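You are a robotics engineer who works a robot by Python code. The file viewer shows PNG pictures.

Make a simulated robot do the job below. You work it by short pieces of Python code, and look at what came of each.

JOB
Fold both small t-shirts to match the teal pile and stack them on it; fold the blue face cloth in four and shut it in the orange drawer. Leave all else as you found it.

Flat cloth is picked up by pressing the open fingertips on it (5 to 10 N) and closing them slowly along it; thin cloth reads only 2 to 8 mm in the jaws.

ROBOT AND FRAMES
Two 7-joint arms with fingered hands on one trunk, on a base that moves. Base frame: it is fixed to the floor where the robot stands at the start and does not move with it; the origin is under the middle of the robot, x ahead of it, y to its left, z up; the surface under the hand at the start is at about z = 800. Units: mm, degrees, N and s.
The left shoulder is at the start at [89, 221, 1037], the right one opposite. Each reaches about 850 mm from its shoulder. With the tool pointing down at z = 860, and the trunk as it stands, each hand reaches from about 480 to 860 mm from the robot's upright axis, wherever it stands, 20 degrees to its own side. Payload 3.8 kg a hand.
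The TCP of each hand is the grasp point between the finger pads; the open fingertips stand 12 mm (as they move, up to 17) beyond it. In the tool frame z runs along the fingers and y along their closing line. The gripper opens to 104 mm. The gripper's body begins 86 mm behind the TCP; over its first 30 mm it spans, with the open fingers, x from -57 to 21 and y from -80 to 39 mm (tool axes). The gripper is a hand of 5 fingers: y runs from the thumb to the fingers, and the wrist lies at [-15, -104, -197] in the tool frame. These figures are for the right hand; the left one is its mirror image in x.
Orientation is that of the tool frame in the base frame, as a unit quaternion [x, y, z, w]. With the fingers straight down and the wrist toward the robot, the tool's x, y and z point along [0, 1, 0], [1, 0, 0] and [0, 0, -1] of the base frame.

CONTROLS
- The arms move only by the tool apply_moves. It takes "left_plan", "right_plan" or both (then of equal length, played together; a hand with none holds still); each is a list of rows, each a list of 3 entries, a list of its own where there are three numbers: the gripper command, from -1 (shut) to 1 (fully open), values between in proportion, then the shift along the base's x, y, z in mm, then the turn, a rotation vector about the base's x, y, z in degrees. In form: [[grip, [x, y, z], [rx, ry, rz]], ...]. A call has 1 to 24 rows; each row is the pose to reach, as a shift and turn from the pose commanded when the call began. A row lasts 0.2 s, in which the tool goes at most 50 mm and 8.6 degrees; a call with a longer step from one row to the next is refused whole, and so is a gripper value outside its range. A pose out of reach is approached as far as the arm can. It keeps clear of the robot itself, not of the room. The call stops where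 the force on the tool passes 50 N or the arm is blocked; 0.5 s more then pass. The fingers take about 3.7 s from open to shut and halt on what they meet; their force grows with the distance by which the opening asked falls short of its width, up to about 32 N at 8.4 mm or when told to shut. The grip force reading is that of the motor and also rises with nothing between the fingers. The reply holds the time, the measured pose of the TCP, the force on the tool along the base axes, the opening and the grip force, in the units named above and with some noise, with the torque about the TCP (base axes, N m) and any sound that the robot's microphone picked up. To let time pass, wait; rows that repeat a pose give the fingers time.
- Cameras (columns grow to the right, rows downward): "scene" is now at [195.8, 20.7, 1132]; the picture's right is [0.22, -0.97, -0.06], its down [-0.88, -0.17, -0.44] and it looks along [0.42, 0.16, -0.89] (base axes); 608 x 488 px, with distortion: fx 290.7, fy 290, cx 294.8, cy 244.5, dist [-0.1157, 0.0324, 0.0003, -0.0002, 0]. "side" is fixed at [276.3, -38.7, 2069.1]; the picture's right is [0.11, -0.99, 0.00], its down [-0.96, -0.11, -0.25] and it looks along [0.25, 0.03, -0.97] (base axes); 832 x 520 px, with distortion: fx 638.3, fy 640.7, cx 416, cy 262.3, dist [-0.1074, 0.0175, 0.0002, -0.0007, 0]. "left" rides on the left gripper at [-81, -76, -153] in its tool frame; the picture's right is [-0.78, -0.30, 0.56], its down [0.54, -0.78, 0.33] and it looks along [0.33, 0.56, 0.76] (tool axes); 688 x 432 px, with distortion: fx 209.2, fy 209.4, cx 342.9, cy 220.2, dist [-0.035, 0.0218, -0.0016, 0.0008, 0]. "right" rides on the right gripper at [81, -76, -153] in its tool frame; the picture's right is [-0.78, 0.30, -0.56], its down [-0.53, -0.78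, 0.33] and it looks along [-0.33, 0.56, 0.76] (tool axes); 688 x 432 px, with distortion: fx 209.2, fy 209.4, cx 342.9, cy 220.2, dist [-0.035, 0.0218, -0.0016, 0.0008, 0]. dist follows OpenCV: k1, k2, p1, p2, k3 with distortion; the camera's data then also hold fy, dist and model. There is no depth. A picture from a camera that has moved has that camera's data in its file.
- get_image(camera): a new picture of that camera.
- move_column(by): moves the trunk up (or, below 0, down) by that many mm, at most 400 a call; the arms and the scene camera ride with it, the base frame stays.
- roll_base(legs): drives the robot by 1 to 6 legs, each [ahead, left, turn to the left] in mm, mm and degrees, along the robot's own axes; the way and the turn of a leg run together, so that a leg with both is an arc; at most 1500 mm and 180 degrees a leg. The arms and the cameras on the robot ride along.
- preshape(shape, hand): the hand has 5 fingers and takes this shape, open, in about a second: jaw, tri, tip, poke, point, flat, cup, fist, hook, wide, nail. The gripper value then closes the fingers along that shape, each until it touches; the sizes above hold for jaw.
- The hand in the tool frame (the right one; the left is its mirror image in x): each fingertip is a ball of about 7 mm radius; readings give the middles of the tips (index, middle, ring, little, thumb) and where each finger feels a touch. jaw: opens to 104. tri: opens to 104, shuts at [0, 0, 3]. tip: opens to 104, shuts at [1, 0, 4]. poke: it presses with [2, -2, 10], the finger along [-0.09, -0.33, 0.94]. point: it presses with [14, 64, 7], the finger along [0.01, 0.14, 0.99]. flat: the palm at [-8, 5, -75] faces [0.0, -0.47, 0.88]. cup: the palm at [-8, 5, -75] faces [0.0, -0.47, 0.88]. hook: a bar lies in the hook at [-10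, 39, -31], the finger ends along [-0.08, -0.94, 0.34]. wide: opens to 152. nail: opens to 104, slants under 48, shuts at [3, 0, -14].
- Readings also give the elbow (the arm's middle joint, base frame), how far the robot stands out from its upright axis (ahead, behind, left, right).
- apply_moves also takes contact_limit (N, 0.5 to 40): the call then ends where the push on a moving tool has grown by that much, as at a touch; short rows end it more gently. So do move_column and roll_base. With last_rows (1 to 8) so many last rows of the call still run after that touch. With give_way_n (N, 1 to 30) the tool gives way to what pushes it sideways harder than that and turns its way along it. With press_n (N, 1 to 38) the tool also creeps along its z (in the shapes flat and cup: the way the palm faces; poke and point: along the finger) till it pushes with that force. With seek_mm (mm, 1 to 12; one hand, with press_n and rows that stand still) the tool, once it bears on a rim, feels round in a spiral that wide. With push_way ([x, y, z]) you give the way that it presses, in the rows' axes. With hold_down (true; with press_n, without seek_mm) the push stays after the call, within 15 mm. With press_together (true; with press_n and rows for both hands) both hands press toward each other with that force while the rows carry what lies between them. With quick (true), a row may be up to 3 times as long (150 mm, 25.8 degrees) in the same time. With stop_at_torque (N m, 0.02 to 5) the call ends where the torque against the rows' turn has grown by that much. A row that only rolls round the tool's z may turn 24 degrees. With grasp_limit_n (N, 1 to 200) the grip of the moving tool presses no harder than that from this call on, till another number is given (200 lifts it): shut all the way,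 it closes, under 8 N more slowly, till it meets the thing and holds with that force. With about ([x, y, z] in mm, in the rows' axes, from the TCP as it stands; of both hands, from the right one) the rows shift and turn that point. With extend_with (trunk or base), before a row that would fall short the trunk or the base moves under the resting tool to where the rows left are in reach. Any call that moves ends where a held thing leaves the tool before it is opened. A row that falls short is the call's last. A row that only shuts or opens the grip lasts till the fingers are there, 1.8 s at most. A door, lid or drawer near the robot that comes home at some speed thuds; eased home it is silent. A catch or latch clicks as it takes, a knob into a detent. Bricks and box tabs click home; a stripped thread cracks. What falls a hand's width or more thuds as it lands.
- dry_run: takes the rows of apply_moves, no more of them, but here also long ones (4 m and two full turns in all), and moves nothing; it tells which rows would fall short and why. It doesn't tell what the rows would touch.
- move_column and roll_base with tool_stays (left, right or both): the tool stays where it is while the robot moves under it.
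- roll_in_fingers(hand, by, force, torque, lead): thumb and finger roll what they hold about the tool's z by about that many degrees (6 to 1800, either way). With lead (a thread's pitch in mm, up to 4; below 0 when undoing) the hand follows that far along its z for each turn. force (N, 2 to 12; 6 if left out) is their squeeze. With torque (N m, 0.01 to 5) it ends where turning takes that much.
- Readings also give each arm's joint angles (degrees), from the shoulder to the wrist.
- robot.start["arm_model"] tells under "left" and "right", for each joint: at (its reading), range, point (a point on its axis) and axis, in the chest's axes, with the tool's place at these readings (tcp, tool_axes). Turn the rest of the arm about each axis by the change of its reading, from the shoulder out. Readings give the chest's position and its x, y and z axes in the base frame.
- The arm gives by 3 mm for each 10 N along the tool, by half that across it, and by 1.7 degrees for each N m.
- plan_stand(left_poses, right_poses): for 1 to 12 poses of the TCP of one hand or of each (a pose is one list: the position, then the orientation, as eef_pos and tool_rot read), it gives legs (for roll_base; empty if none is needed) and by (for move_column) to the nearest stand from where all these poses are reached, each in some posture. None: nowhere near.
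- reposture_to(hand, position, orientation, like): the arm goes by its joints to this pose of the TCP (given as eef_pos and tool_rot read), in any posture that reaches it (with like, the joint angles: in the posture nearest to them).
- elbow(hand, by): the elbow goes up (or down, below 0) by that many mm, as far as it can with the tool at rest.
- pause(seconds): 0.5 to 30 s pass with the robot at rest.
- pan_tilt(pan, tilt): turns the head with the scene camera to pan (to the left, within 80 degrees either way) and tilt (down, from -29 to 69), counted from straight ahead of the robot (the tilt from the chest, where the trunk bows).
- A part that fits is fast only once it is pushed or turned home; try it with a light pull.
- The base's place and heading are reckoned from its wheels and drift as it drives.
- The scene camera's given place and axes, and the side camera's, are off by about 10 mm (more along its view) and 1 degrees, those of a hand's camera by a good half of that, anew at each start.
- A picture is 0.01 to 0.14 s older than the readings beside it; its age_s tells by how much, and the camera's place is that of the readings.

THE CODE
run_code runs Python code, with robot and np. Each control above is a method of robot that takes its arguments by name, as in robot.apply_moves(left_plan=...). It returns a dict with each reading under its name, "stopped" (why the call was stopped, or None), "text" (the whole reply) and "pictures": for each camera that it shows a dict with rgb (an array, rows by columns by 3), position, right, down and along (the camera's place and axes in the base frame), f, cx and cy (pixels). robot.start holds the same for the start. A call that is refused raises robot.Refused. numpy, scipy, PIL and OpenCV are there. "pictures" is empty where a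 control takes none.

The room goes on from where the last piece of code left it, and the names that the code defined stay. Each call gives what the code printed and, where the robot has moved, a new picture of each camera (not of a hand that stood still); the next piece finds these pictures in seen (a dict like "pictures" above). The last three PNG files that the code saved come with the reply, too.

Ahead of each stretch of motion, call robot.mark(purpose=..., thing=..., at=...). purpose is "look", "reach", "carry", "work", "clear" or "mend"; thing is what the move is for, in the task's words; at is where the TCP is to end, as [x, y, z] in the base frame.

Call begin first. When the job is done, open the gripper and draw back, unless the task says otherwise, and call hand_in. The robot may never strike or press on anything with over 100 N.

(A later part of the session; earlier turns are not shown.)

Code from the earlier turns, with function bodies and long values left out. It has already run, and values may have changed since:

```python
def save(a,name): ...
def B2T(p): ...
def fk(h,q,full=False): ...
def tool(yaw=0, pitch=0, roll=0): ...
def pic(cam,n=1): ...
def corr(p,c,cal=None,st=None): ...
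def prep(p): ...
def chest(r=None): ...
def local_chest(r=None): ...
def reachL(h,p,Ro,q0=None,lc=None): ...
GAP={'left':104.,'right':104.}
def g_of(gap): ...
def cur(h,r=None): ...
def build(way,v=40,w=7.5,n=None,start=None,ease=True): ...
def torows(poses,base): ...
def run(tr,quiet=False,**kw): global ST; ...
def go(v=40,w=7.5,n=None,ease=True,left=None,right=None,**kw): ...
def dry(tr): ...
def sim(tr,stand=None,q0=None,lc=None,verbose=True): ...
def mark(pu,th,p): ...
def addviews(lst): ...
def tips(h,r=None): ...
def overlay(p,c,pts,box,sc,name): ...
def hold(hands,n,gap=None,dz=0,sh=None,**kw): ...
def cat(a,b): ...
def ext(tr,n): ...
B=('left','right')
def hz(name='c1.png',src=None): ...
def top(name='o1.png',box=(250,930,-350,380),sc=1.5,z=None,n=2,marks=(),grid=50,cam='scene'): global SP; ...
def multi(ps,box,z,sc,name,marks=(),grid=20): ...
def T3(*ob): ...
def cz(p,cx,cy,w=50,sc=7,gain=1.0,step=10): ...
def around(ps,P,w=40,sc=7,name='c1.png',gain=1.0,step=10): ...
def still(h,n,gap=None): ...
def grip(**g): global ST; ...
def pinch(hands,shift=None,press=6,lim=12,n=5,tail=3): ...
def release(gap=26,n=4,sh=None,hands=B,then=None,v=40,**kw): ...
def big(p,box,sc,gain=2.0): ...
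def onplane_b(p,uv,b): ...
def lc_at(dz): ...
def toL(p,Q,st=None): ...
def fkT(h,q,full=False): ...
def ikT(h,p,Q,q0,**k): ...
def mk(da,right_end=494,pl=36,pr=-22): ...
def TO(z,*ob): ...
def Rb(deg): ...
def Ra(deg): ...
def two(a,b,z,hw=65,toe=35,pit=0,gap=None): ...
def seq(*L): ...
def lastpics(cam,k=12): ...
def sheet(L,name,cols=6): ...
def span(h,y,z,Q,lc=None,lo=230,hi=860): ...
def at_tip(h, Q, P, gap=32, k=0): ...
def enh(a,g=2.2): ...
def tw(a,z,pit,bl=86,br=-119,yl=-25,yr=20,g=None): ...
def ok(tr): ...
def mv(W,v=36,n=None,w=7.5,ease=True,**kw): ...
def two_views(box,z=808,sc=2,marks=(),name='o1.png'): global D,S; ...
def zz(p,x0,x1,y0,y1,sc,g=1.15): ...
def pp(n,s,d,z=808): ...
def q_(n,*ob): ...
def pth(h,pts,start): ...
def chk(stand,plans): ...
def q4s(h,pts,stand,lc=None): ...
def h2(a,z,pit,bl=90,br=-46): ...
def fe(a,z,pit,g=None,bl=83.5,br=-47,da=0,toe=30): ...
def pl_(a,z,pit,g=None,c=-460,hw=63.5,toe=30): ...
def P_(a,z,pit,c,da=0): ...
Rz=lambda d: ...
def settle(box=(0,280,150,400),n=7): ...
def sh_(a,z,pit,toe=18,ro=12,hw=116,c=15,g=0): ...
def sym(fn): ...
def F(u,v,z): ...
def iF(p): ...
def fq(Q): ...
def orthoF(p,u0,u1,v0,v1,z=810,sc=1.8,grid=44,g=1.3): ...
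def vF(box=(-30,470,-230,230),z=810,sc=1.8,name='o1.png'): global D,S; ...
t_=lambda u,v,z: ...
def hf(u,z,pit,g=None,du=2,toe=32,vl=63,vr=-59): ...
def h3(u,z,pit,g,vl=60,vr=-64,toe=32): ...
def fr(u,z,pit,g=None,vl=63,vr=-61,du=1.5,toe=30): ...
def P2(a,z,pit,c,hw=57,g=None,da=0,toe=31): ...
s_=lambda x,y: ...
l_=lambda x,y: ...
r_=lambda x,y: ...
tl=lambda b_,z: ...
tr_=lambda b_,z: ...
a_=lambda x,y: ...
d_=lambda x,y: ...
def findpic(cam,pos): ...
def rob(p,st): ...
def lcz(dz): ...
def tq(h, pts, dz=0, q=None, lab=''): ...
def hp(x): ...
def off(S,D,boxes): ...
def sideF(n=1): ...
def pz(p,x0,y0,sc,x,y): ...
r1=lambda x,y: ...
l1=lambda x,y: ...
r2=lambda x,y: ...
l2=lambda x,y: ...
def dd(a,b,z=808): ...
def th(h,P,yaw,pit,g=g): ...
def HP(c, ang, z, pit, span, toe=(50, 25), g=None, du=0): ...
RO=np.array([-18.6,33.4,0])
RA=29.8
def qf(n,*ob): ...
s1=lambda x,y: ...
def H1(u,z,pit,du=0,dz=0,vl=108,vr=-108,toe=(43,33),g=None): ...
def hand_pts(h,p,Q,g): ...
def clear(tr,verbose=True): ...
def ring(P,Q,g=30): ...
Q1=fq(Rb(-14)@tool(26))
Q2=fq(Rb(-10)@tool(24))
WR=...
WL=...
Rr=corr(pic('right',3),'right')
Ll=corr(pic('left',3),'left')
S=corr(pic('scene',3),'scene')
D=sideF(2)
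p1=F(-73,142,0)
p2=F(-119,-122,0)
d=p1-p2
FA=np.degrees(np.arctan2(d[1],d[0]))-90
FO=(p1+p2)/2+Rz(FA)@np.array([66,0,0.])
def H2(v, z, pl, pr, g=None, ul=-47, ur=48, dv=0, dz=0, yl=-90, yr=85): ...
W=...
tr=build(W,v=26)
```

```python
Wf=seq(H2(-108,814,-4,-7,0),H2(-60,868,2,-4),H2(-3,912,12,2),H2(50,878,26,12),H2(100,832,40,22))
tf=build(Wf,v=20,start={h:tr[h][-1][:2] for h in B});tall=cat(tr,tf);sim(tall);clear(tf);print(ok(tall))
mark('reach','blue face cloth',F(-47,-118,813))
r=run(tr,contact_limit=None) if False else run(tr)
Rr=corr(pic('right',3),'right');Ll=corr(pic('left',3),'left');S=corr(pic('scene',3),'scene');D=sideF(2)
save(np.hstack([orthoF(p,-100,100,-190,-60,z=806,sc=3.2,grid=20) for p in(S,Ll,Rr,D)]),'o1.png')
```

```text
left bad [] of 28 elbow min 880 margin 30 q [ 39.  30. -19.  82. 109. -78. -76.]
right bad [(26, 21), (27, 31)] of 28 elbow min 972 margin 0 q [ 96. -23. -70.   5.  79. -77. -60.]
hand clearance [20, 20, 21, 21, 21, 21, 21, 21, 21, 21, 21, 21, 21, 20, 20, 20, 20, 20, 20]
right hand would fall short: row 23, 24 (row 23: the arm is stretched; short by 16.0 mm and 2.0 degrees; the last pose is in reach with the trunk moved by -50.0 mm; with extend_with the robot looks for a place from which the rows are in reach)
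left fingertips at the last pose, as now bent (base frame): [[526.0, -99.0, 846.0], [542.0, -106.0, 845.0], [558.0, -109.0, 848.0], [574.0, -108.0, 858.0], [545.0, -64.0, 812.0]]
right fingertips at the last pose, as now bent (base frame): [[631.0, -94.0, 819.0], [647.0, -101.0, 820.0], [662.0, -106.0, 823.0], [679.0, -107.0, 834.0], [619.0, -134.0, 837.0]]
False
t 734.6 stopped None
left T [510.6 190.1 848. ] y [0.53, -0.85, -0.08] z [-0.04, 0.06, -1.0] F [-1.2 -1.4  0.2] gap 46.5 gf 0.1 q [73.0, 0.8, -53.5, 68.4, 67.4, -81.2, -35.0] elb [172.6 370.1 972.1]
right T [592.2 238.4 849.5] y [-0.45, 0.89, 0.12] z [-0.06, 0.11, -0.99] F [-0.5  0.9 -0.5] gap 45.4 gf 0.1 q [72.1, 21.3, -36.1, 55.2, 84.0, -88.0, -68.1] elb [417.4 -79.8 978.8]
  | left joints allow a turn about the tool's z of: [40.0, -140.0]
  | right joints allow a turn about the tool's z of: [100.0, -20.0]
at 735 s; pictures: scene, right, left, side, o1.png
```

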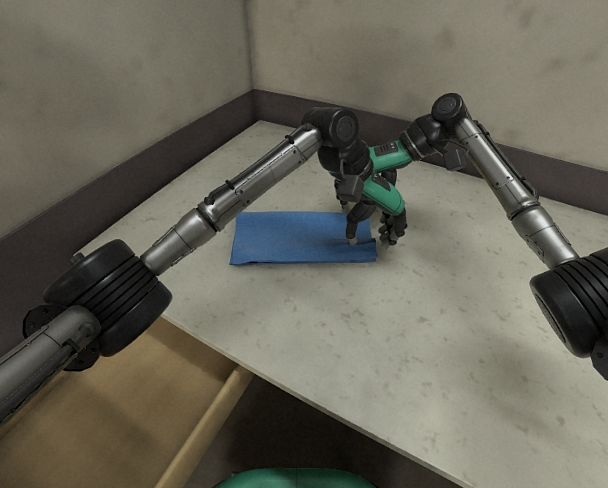

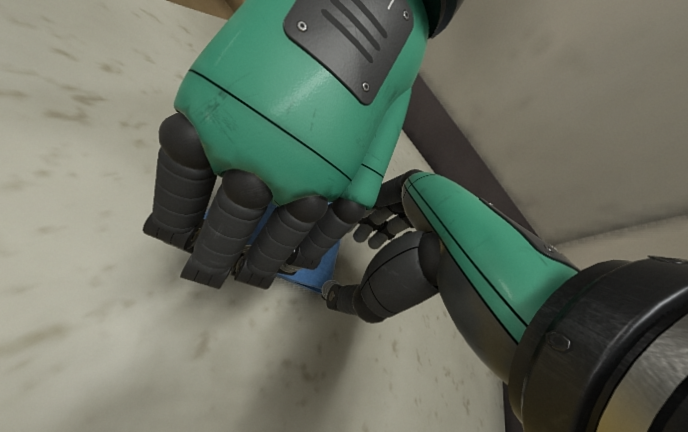

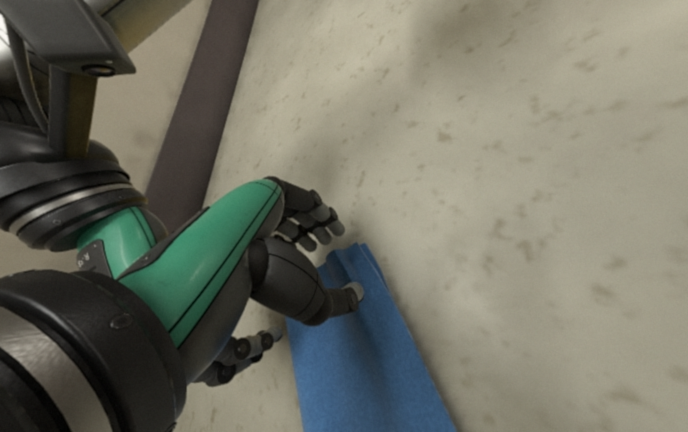

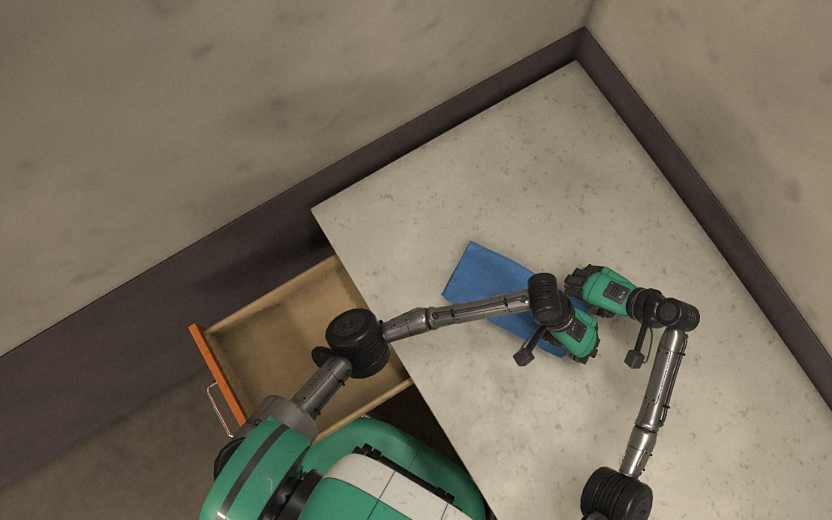

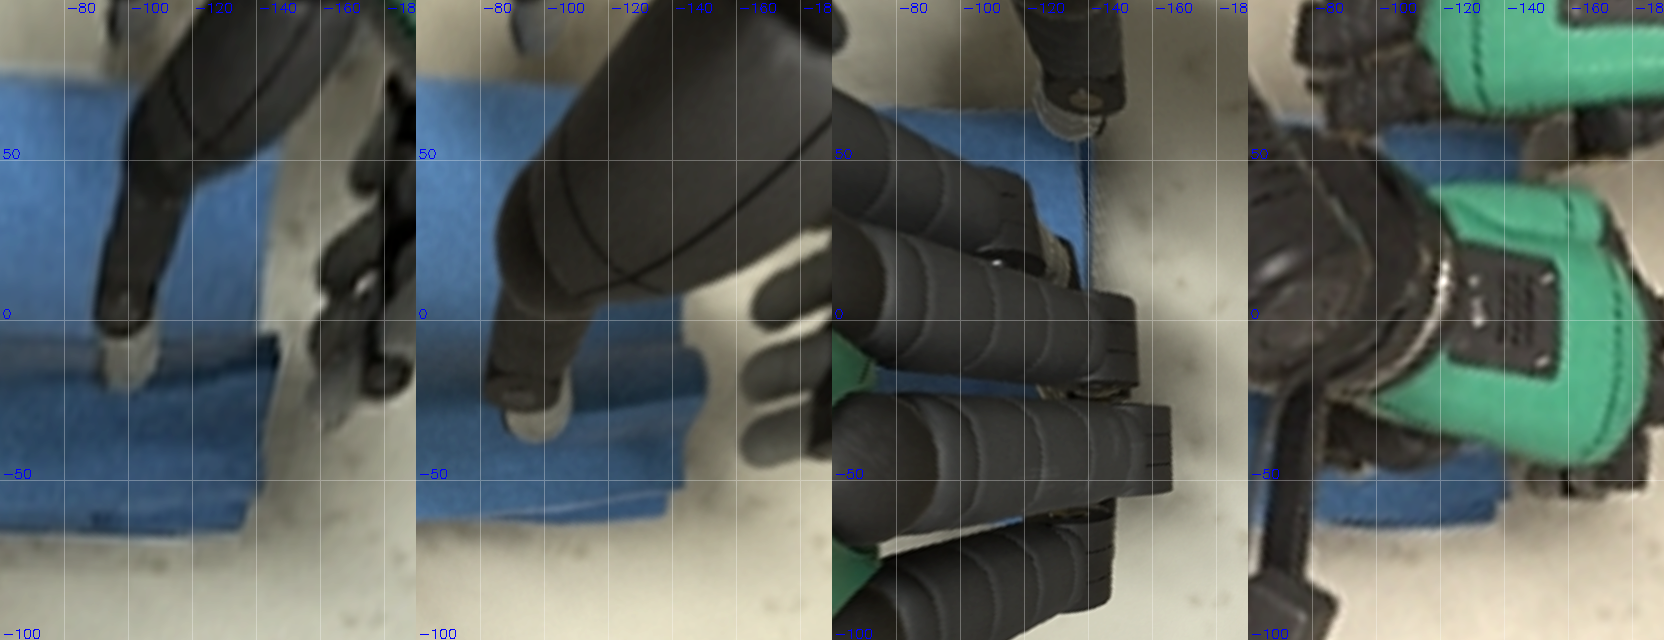

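```python
r=mv(seq(H2(-120,819,-4,-7,46)),n=4)
mark('work','blue face cloth',F(-47,-103,812))
r=pinch(B,shift=dict(left=-17,right=17),press=6,lim=18,n=8)
for h in B: print(h,np.array([iF(t) for t in tips(h)])[[0,1,2,4]])
Rr=corr(pic('right',3),'right');Ll=corr(pic('left',3),'left');S=corr(pic('scene',3),'scene');D=sideF(2)
save(np.hstack([zz(Ll,290,410,200,320,6.4,1.6),zz(Rr,270,390,200,320,6.4,1.6)]),'c1.png')
save(zz(S,310,420,195,280,10,1.4),'c2.png')
```

```text
t 735.7 stopped None
left T [511.7 188.6 818.4] y [0.53, -0.85, -0.07] z [-0.03, 0.06, -1.0] F [-1.1 -1.4  0.1] gap 46.5 gf 0.2 q [70.3, 1.0, -54.5, 67.8, 66.0, -77.9, -36.9] elb [167.2 368.3 958. ]
right T [593.4 238.6 819.2] y [-0.45, 0.89, 0.12] z [-0.07, 0.1, -0.99] F [-0.6  0.9 -0.1] gap 45.4 gf 0.0 q [70.6, 20.1, -36.3, 51.7, 83.4, -86.3, -71.8] elb [412.5 -76.3 972. ]
  | left joints allow a turn about the tool's z of: [40.0, -140.0]
  | right joints allow a turn about the tool's z of: [100.0, -20.0]
pressed [('left', array([511.5, 188. , 813.6]), 5.9), ('right', array([592.4, 238.9, 814.7]), 7.2)]
t 739.8 stopped None
left T [503.5 201.9 813.5] y [0.53, -0.85, -0.06] z [-0.03, 0.06, -1.0] F [ 1.  -2.1  6. ] gap 14.0 gf 18.0 q [68.7, 3.6, -53.9, 70.5, 66.3, -78.0, -37.5] elb [157.3 378.4 951.1]
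right T [585.4 254.3 813.9] y [-0.45, 0.89, 0.12] z [-0.06, 0.11, -0.99] F [-0.1 -1.2  7.3] gap 12.3 gf 18.1 q [70.5, 18.2, -36.7, 50.8, 82.6, -84.8, -71.4] elb [409.5 -66.  970. ]
  | left_mean force: [-1.32, -2.02, 6.17]
  | right_mean force: [-1.48, -0.65, 6.98]
  | left joints allow a turn about the tool's z of: [40.0, -130.0]
  | right joints allow a turn about the tool's z of: [100.0, -20.0]
left [[ -52.5 -117.8  808.7]
 [ -35.3 -118.5  809.8]
 [ -19.2 -113.8  813.3]
 [ -48.4  -97.5  813.5]]
right [[  44.2  -89.3  812.2]
 [  62.6  -89.7  811.4]
 [  77.9  -96.9  814.2]
 [  47.8 -109.8  812.2]]
at 740 s; pictures: scene, right, left, side, c1.png, c2.png
```

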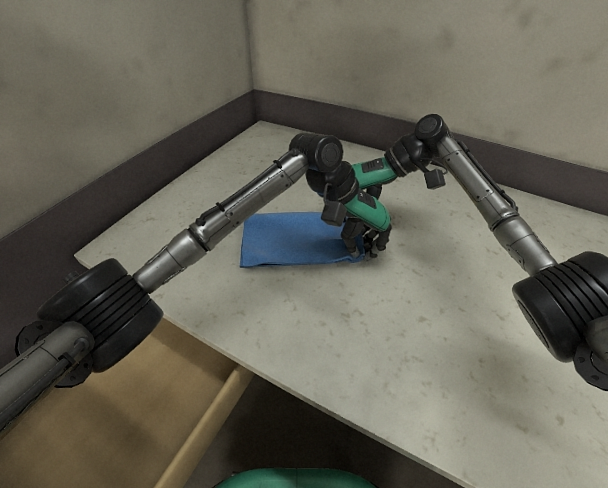

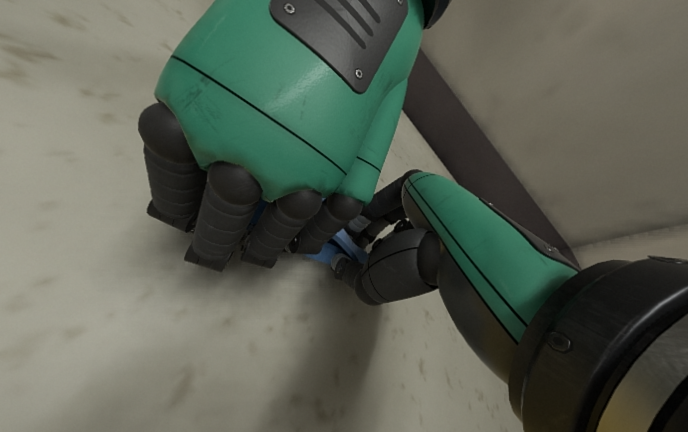

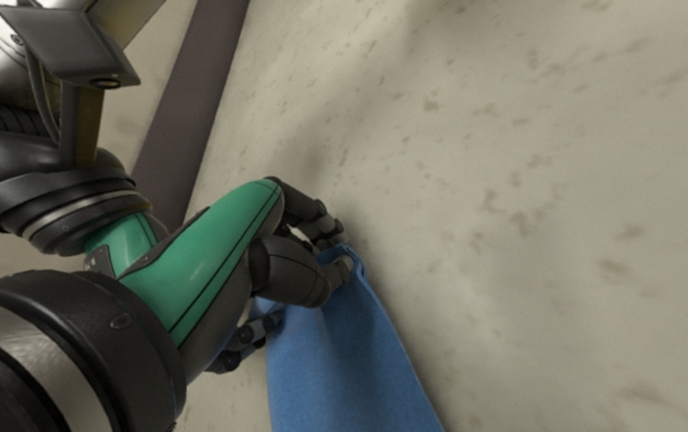

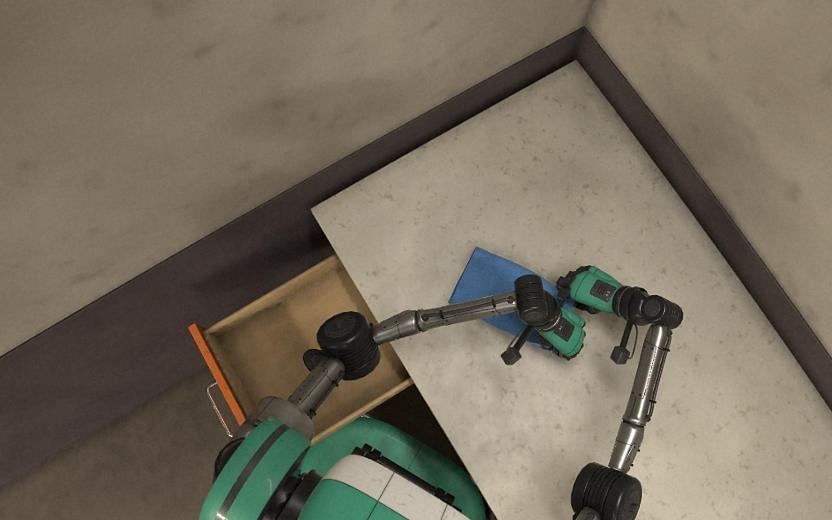

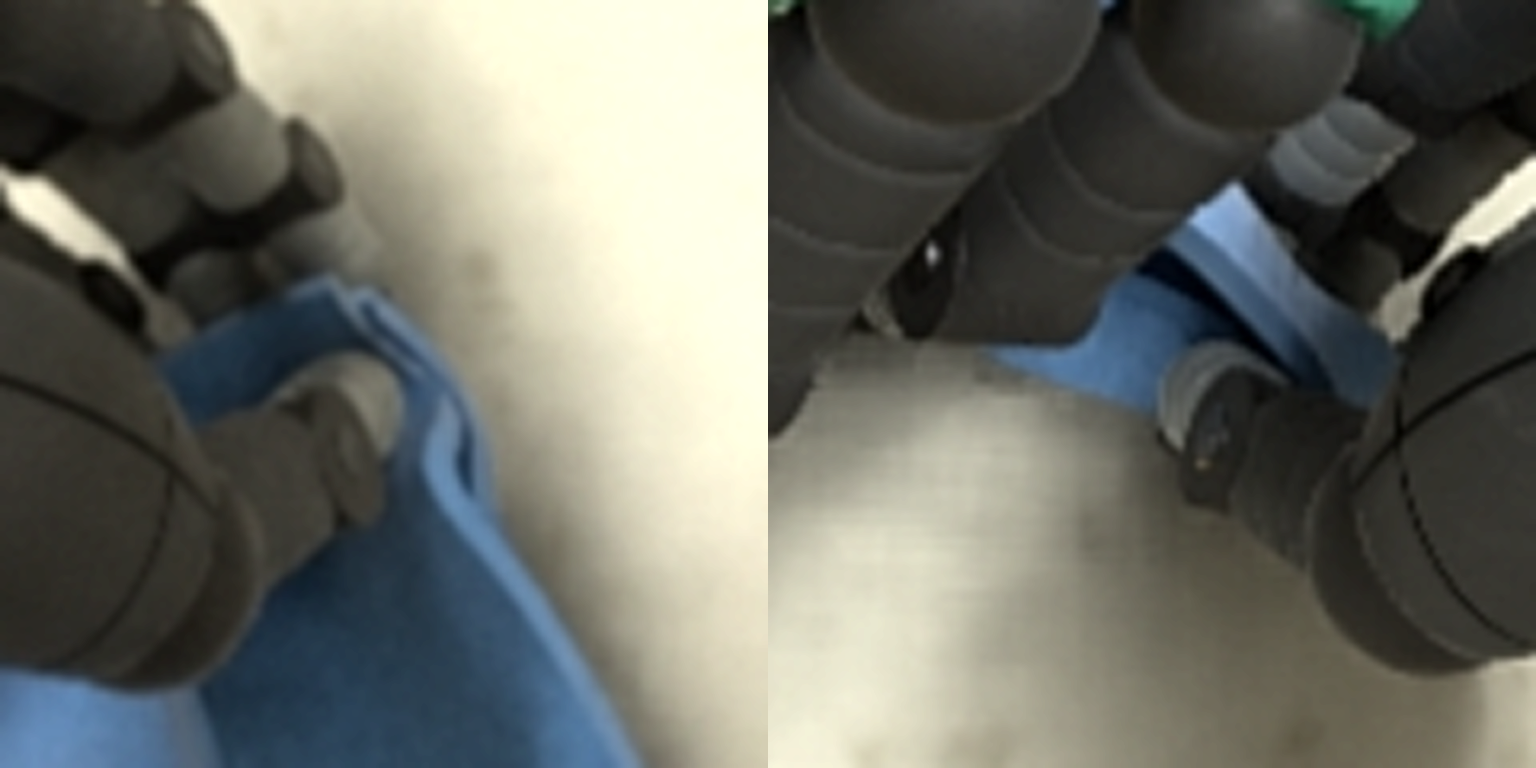

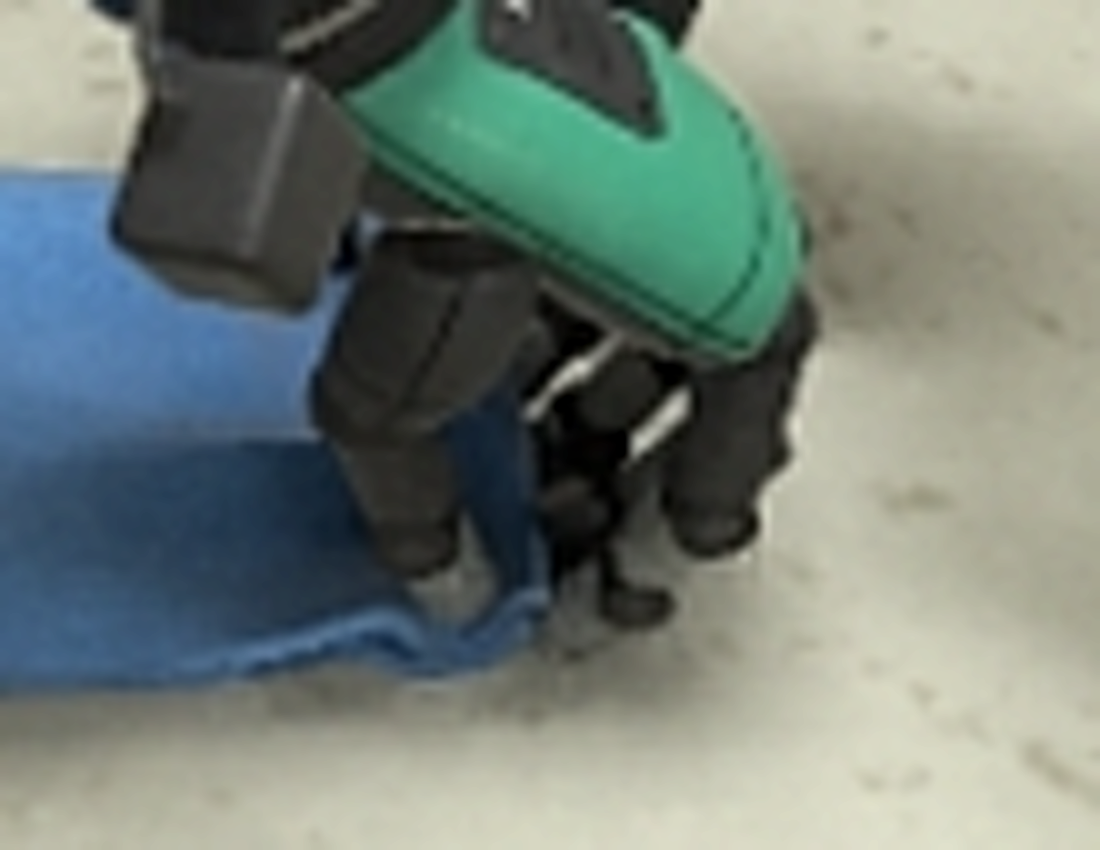

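```python
save(np.hstack([orthoF(p,-110,110,-180,180,z=806,sc=2.3,grid=50) for p in(S,D)]),'o1.png')
for h in B: print(h,iF(cur(h)[0]))
st={h:cur(h) for h in B}
for yr,pr in((70,10),(60,15),(50,20),(40,25)):
    Wf=seq(H2(-75,850,0,-5,dv=4),H2(-12,915,12,2,yr=(85+yr)/2,dv=4),H2(45,878,26,pr*.6,yr=yr),H2(95,832,40,pr,yr=yr))
    tf=build(Wf,v=20);print(yr,pr);sim(tf);clear(tf)
```

```text
left [ -47.  -103.9  813.5]
right [  50.2 -102.7  813.9]
70 10
left bad [] of 16 elbow min 880 margin 32 q [ 40.  29. -20.  82. 109. -78. -76.]
right bad [] of 16 elbow min 984 margin 22 q [ 88.  -1. -72.  46.  78. -67. -31.]
hand clearance [23, 22, 21, 20, 20, 21, 20, 19, 19, 19, 20, 21, 23, 25, 26, 26]
60 15
left bad [] of 16 elbow min 880 margin 32 q [ 40.  29. -20.  82. 109. -78. -76.]
right bad [] of 16 elbow min 984 margin 21 q [ 89.  -2. -76.  50.  70. -68. -15.]
hand clearance [23, 22, 21, 21, 20, 18, 17, 15, 13, 12, 11, 11, 12, 14, 15, 16]
50 20
left bad [] of 16 elbow min 880 margin 32 q [ 40.  29. -20.  82. 109. -78. -76.]
right bad [] of 16 elbow min 984 margin 19 q [ 91.  -4. -80.  51.  62. -70.  -1.]
hand clearance [23, 22, 21, 21, 19, 16, 13, 11, 8, 5, 2, 0, 1, 2, 3, 4]
40 25
left bad [] of 16 elbow min 880 margin 32 q [ 40.  29. -20.  82. 109. -78. -76.]
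right bad [] of 16 elbow min 984 margin 16 q [ 92.  -7. -83.  50.  55. -74.  12.]
hand clearance [23, 22, 21, 21, 17, 13, 10, 7, 2, -3, -7, -9, -9, -8, -8, -8]
at 740 s; pictures: o1.png
```

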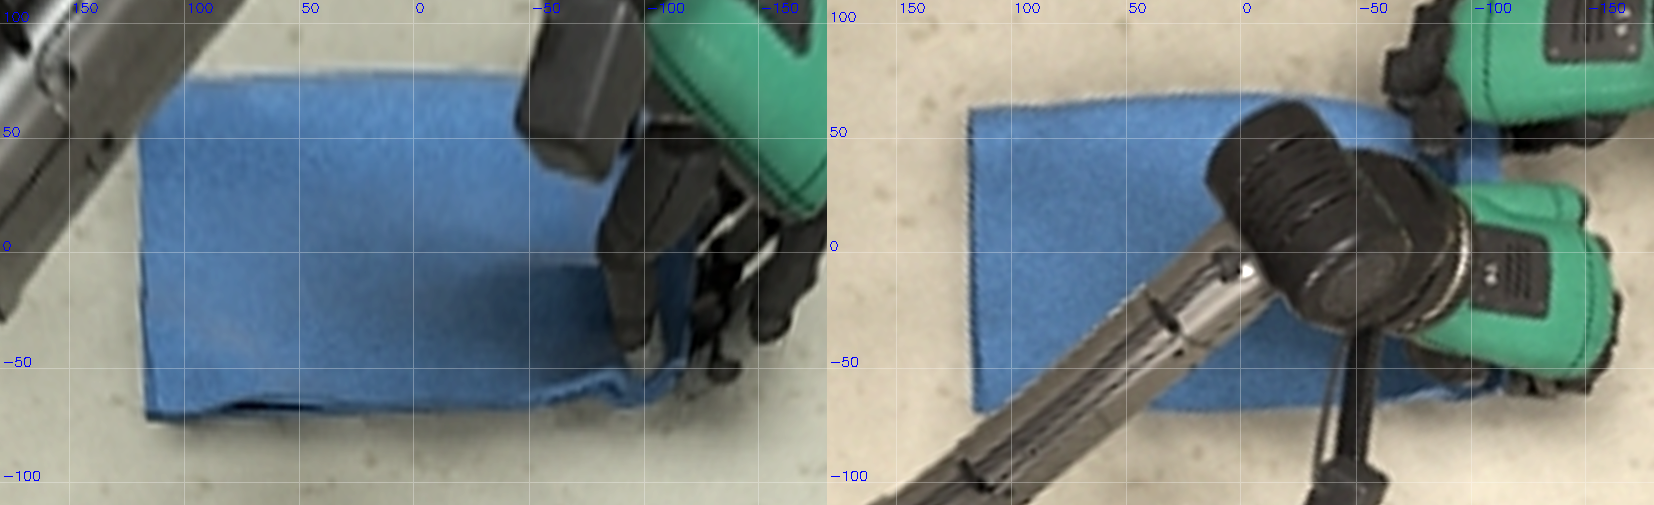

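```python
Wf=seq(H2(-100,836,-4,-7,ul=-47,ur=50,dv=2),H2(-66,888,2,-4,ul=-48,ur=50,dv=2,dz=-3,yr=83),H2(-17,926,12,2,ul=-50,ur=49,dz=-6,yr=79),H2(30,890,26,7,ul=-52,ur=48,dv=-3,dz=-3,yr=75),H2(70,850,36,11,ul=-53,ur=47,dv=-6,yr=72))
tf=build(Wf,v=20);q=sim(tf);clear(tf)
lc=local_chest();e=lc[1]@fk('left',q['left'],True)[2][3]+lc[0];print('elbow T',RO+Rz(RA)@e)
mark('work','blue face cloth',F(-53,100,828))
if ok(tf): r=run(tf)
Rr=corr(pic('right',3),'right');Ll=corr(pic('left',3),'left');S=corr(pic('scene',3),'scene');D=sideF(2)
save(np.hstack([orthoF(p,-110,110,-120,180,z=806,sc=2.6,grid=50) for p in(S,D)]),'o1.png')
save(zz(S,215,335,180,280,9,1.4),'c2.png')
```

```text
left bad [] of 16 elbow min 889 margin 31 q [ 42.  31. -25.  87. 106. -74. -69.]
right bad [] of 16 elbow min 984 margin 27 q [ 89.   4. -72.  51.  80. -71. -32.]
hand clearance [24, 23, 23, 23, 24, 24, 24, 24, 24, 25, 25, 26, 27, 28, 29, 30]
elbow T [ -2.7 452.9 888.8]
t 743.5 stopped None
left T [406.  347.9 845.9] y [0.43, -0.69, 0.58] z [0.3, -0.5, -0.81] F [ 0.4 -0.3 -0.1] gap 9.5 gf 17.3 q [40.1, 26.1, -18.9, 87.2, 100.7, -78.4, -67.9] elb [  4.  435.8 875. ]
right T [493.6 393.9 846.1] y [-0.23, 0.96, -0.18] z [0.1, -0.16, -0.98] F [-2.1 -0.5 -0.2] gap 5.0 gf 18.2 q [79.8, -0.8, -51.6, 51.8, 60.5, -79.5, -35.2] elb [ 378.9   33.6 1005. ]
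  | left joints allow a turn about the tool's z of: [120.0, -210.0]
  | right joints allow a turn about the tool's z of: [120.0, -20.0]
at 744 s; pictures: scene, right, left, side, o1.png, c2.png
```

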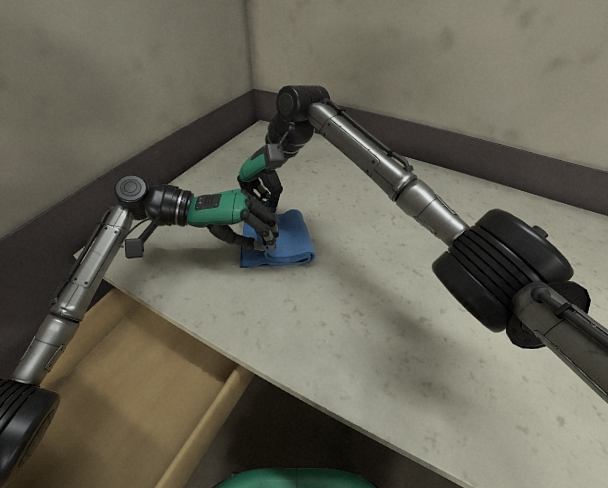

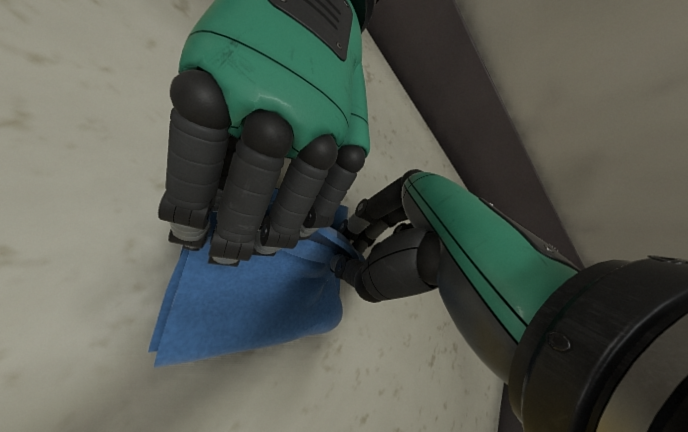

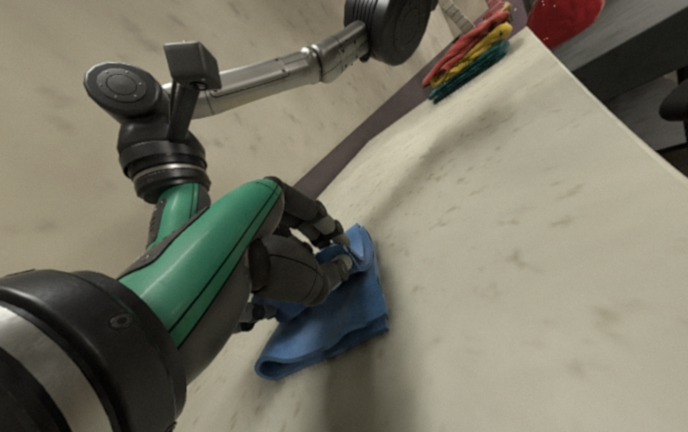

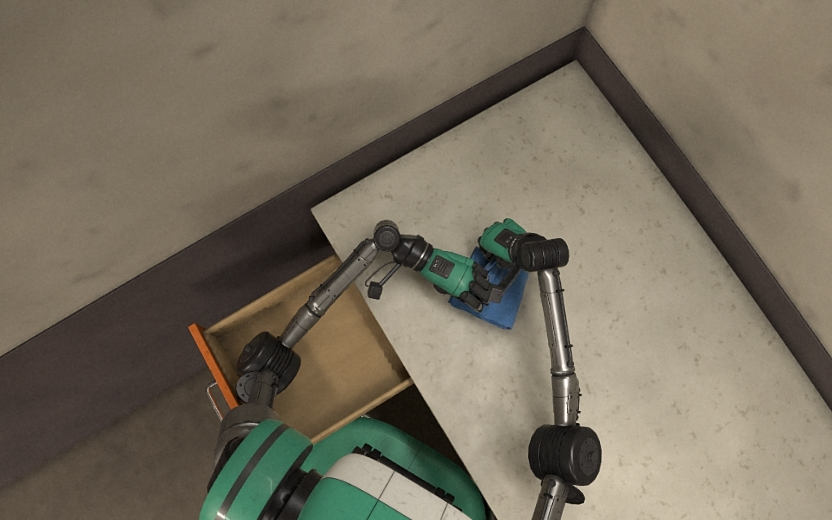

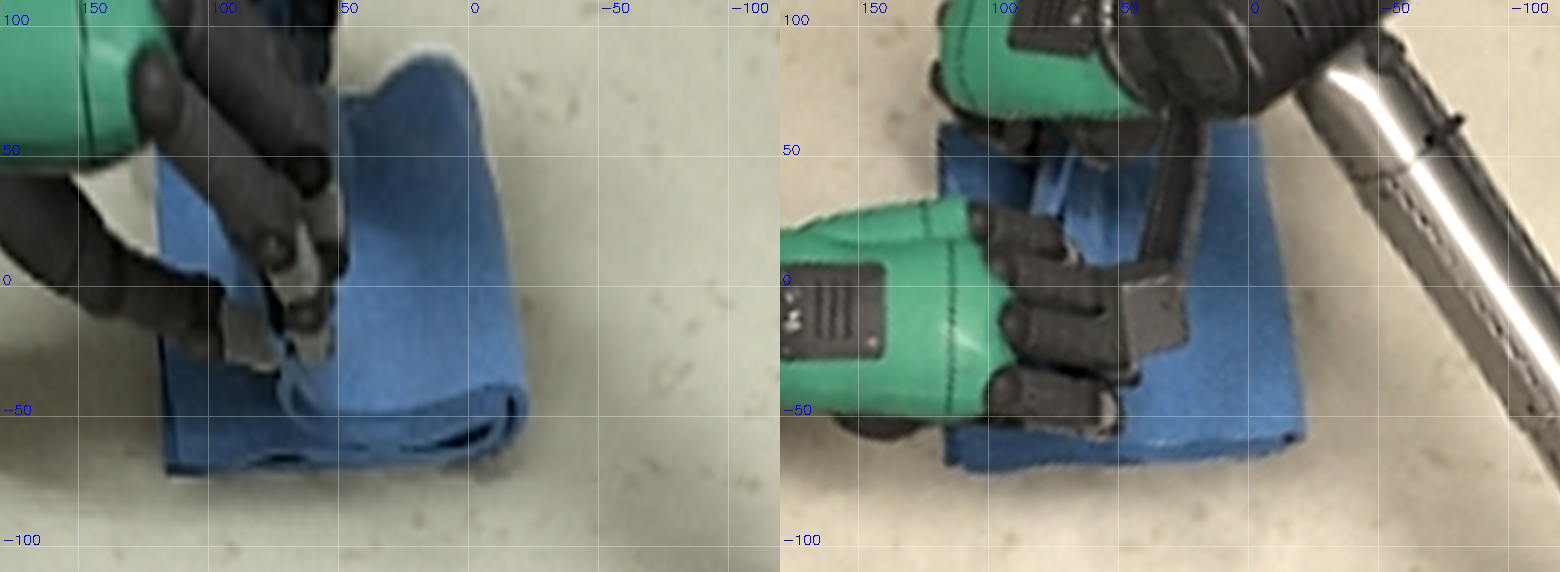

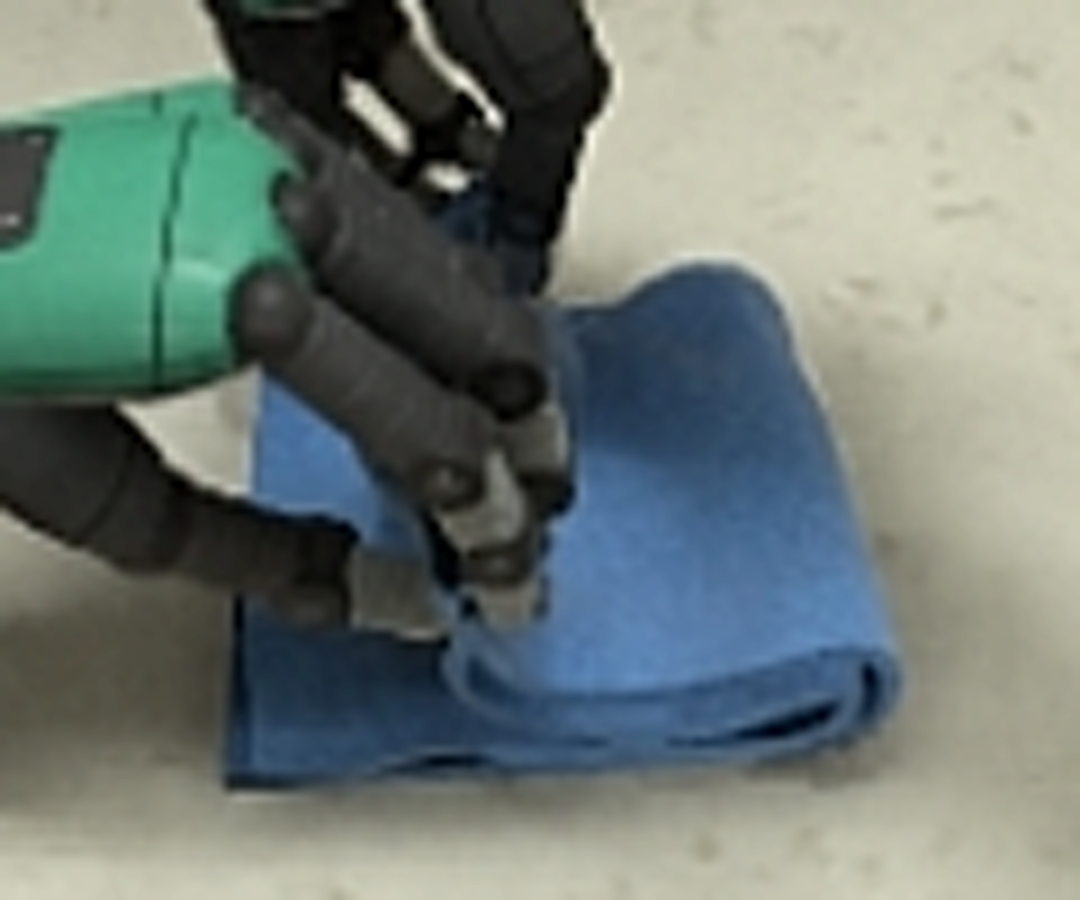

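```python
save(np.hstack([zz(Ll,235,405,215,385,4.7,1.7),zz(Rr,230,400,190,360,4.7,2.0)]),'c1.png')
save(np.hstack([zz(Rr,290,380,200,290,9,2.4),zz(D,440,530,240,330,9,1.5)]),'c2.png')
for h in B: print(h,iF(cur(h)[0]),np.array([iF(t) for t in tips(h)])[[0,1,2,4]])
```

```text
left [-52.6  71.7 845.9] [[-58.   56.5 851.3]
 [-41.5  57.8 850. ]
 [-24.3  63.9 850.6]
 [-52.3  76.5 842.9]]
right [ 46.1  64.3 846.1] [[ 43.6  75.8 840. ]
 [ 59.7  70.6 841.2]
 [ 72.6  59.7 845.7]
 [ 42.8  57.2 845.3]]
at 744 s; pictures: c1.png, c2.png
```

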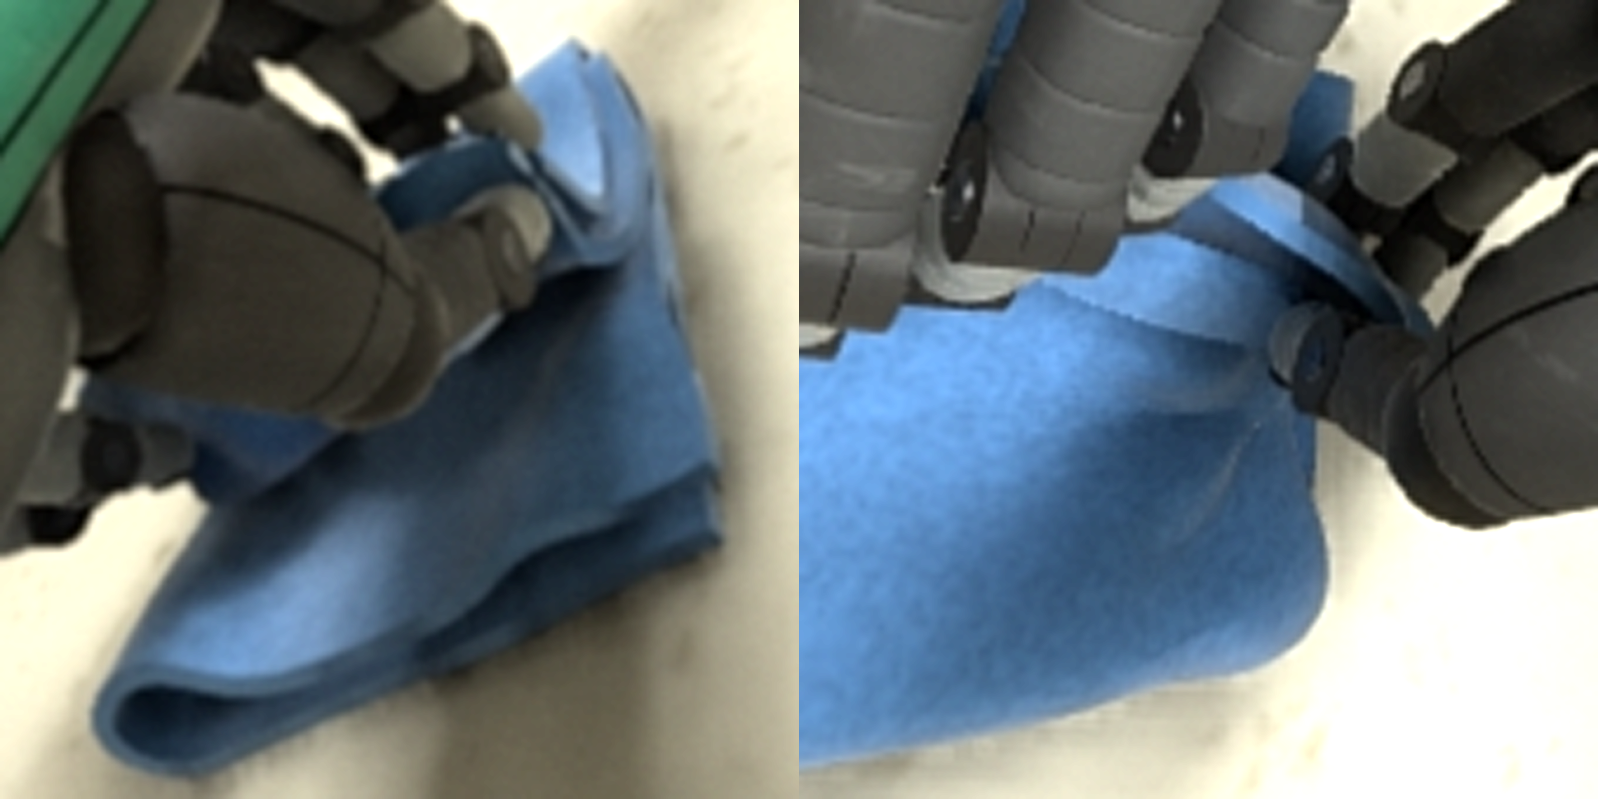

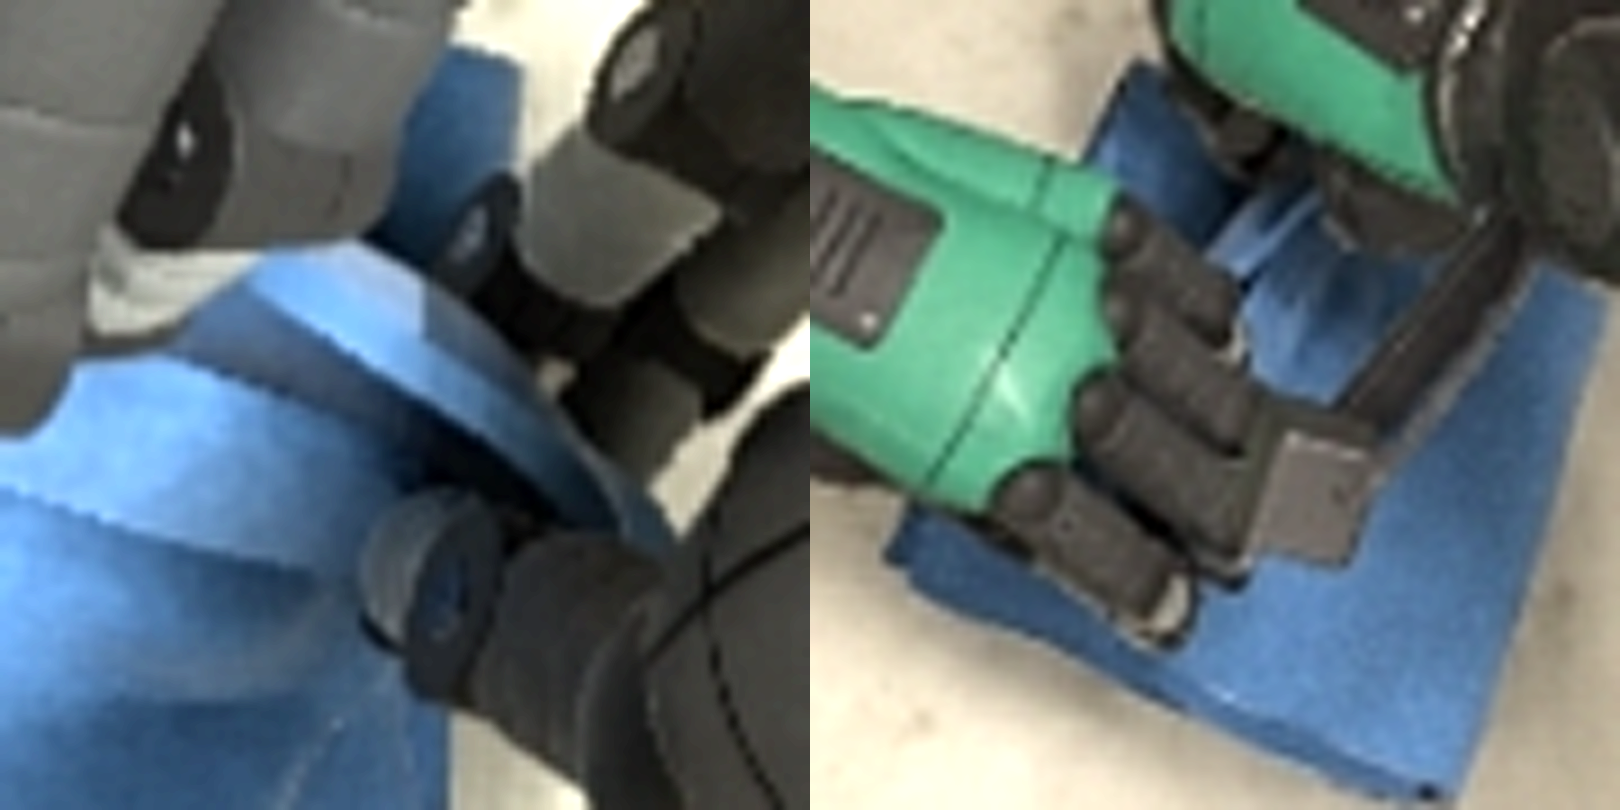

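```python
Wf=seq(H2(80,838,40,14,ul=-53,ur=46,dv=-22,dz=-1,yr=72),H2(101,828,45,16,ul=-54,ur=45,dv=-35,dz=3,yr=70))
tf=build(Wf,n=6);q=sim(tf);clear(tf)
if ok(tf): r=run(tf)
Rr=corr(pic('right',3),'right');Ll=corr(pic('left',3),'left');S=corr(pic('scene',3),'scene');D=sideF(2)
save(np.hstack([orthoF(p,-110,110,-120,180,z=806,sc=2.6,grid=50) for p in(S,D)]),'o1.png')
save(zz(S,215,335,180,280,9,1.4),'c2.png')
save(np.hstack([zz(Ll,235,405,215,385,4.7,1.7),zz(Rr,200,400,170,370,4,2.0)[:799]]),'c1.png')
```

```text
left bad [] of 6 elbow min 865 margin 34 q [ 36.  26. -14.  81. 110. -81. -79.]
right bad [] of 6 elbow min 1026 margin 24 q [ 88.   1. -73.  50.  75. -72. -29.]
hand clearance [29, 31, 33, 34, 35, 36]
t 745.2 stopped None
left T [390.1 371.  828. ] y [0.37, -0.59, 0.71] z [0.38, -0.6, -0.7] F [ 7.2 -0.7  0.4] gap 9.0 gf 17.9 q [35.4, 25.0, -12.9, 80.9, 109.0, -81.5, -78.6] elb [ -9.  425.9 861.9]
right T [489.7 395.8 831.8] y [-0.19, 0.95, -0.26] z [0.14, -0.23, -0.96] F [-7.8 -0.6  1. ] gap 4.8 gf 17.7 q [82.8, -1.7, -60.1, 49.6, 62.3, -77.5, -30.7] elb [ 378.1   40.7 1014.9]
  | left joints allow a turn about the tool's z of: [110.0, -220.0]
  | right joints allow a turn about the tool's z of: [110.0, -20.0]
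at 745 s; pictures: scene, right, left, side, o1.png, c2.png, c1.png
```

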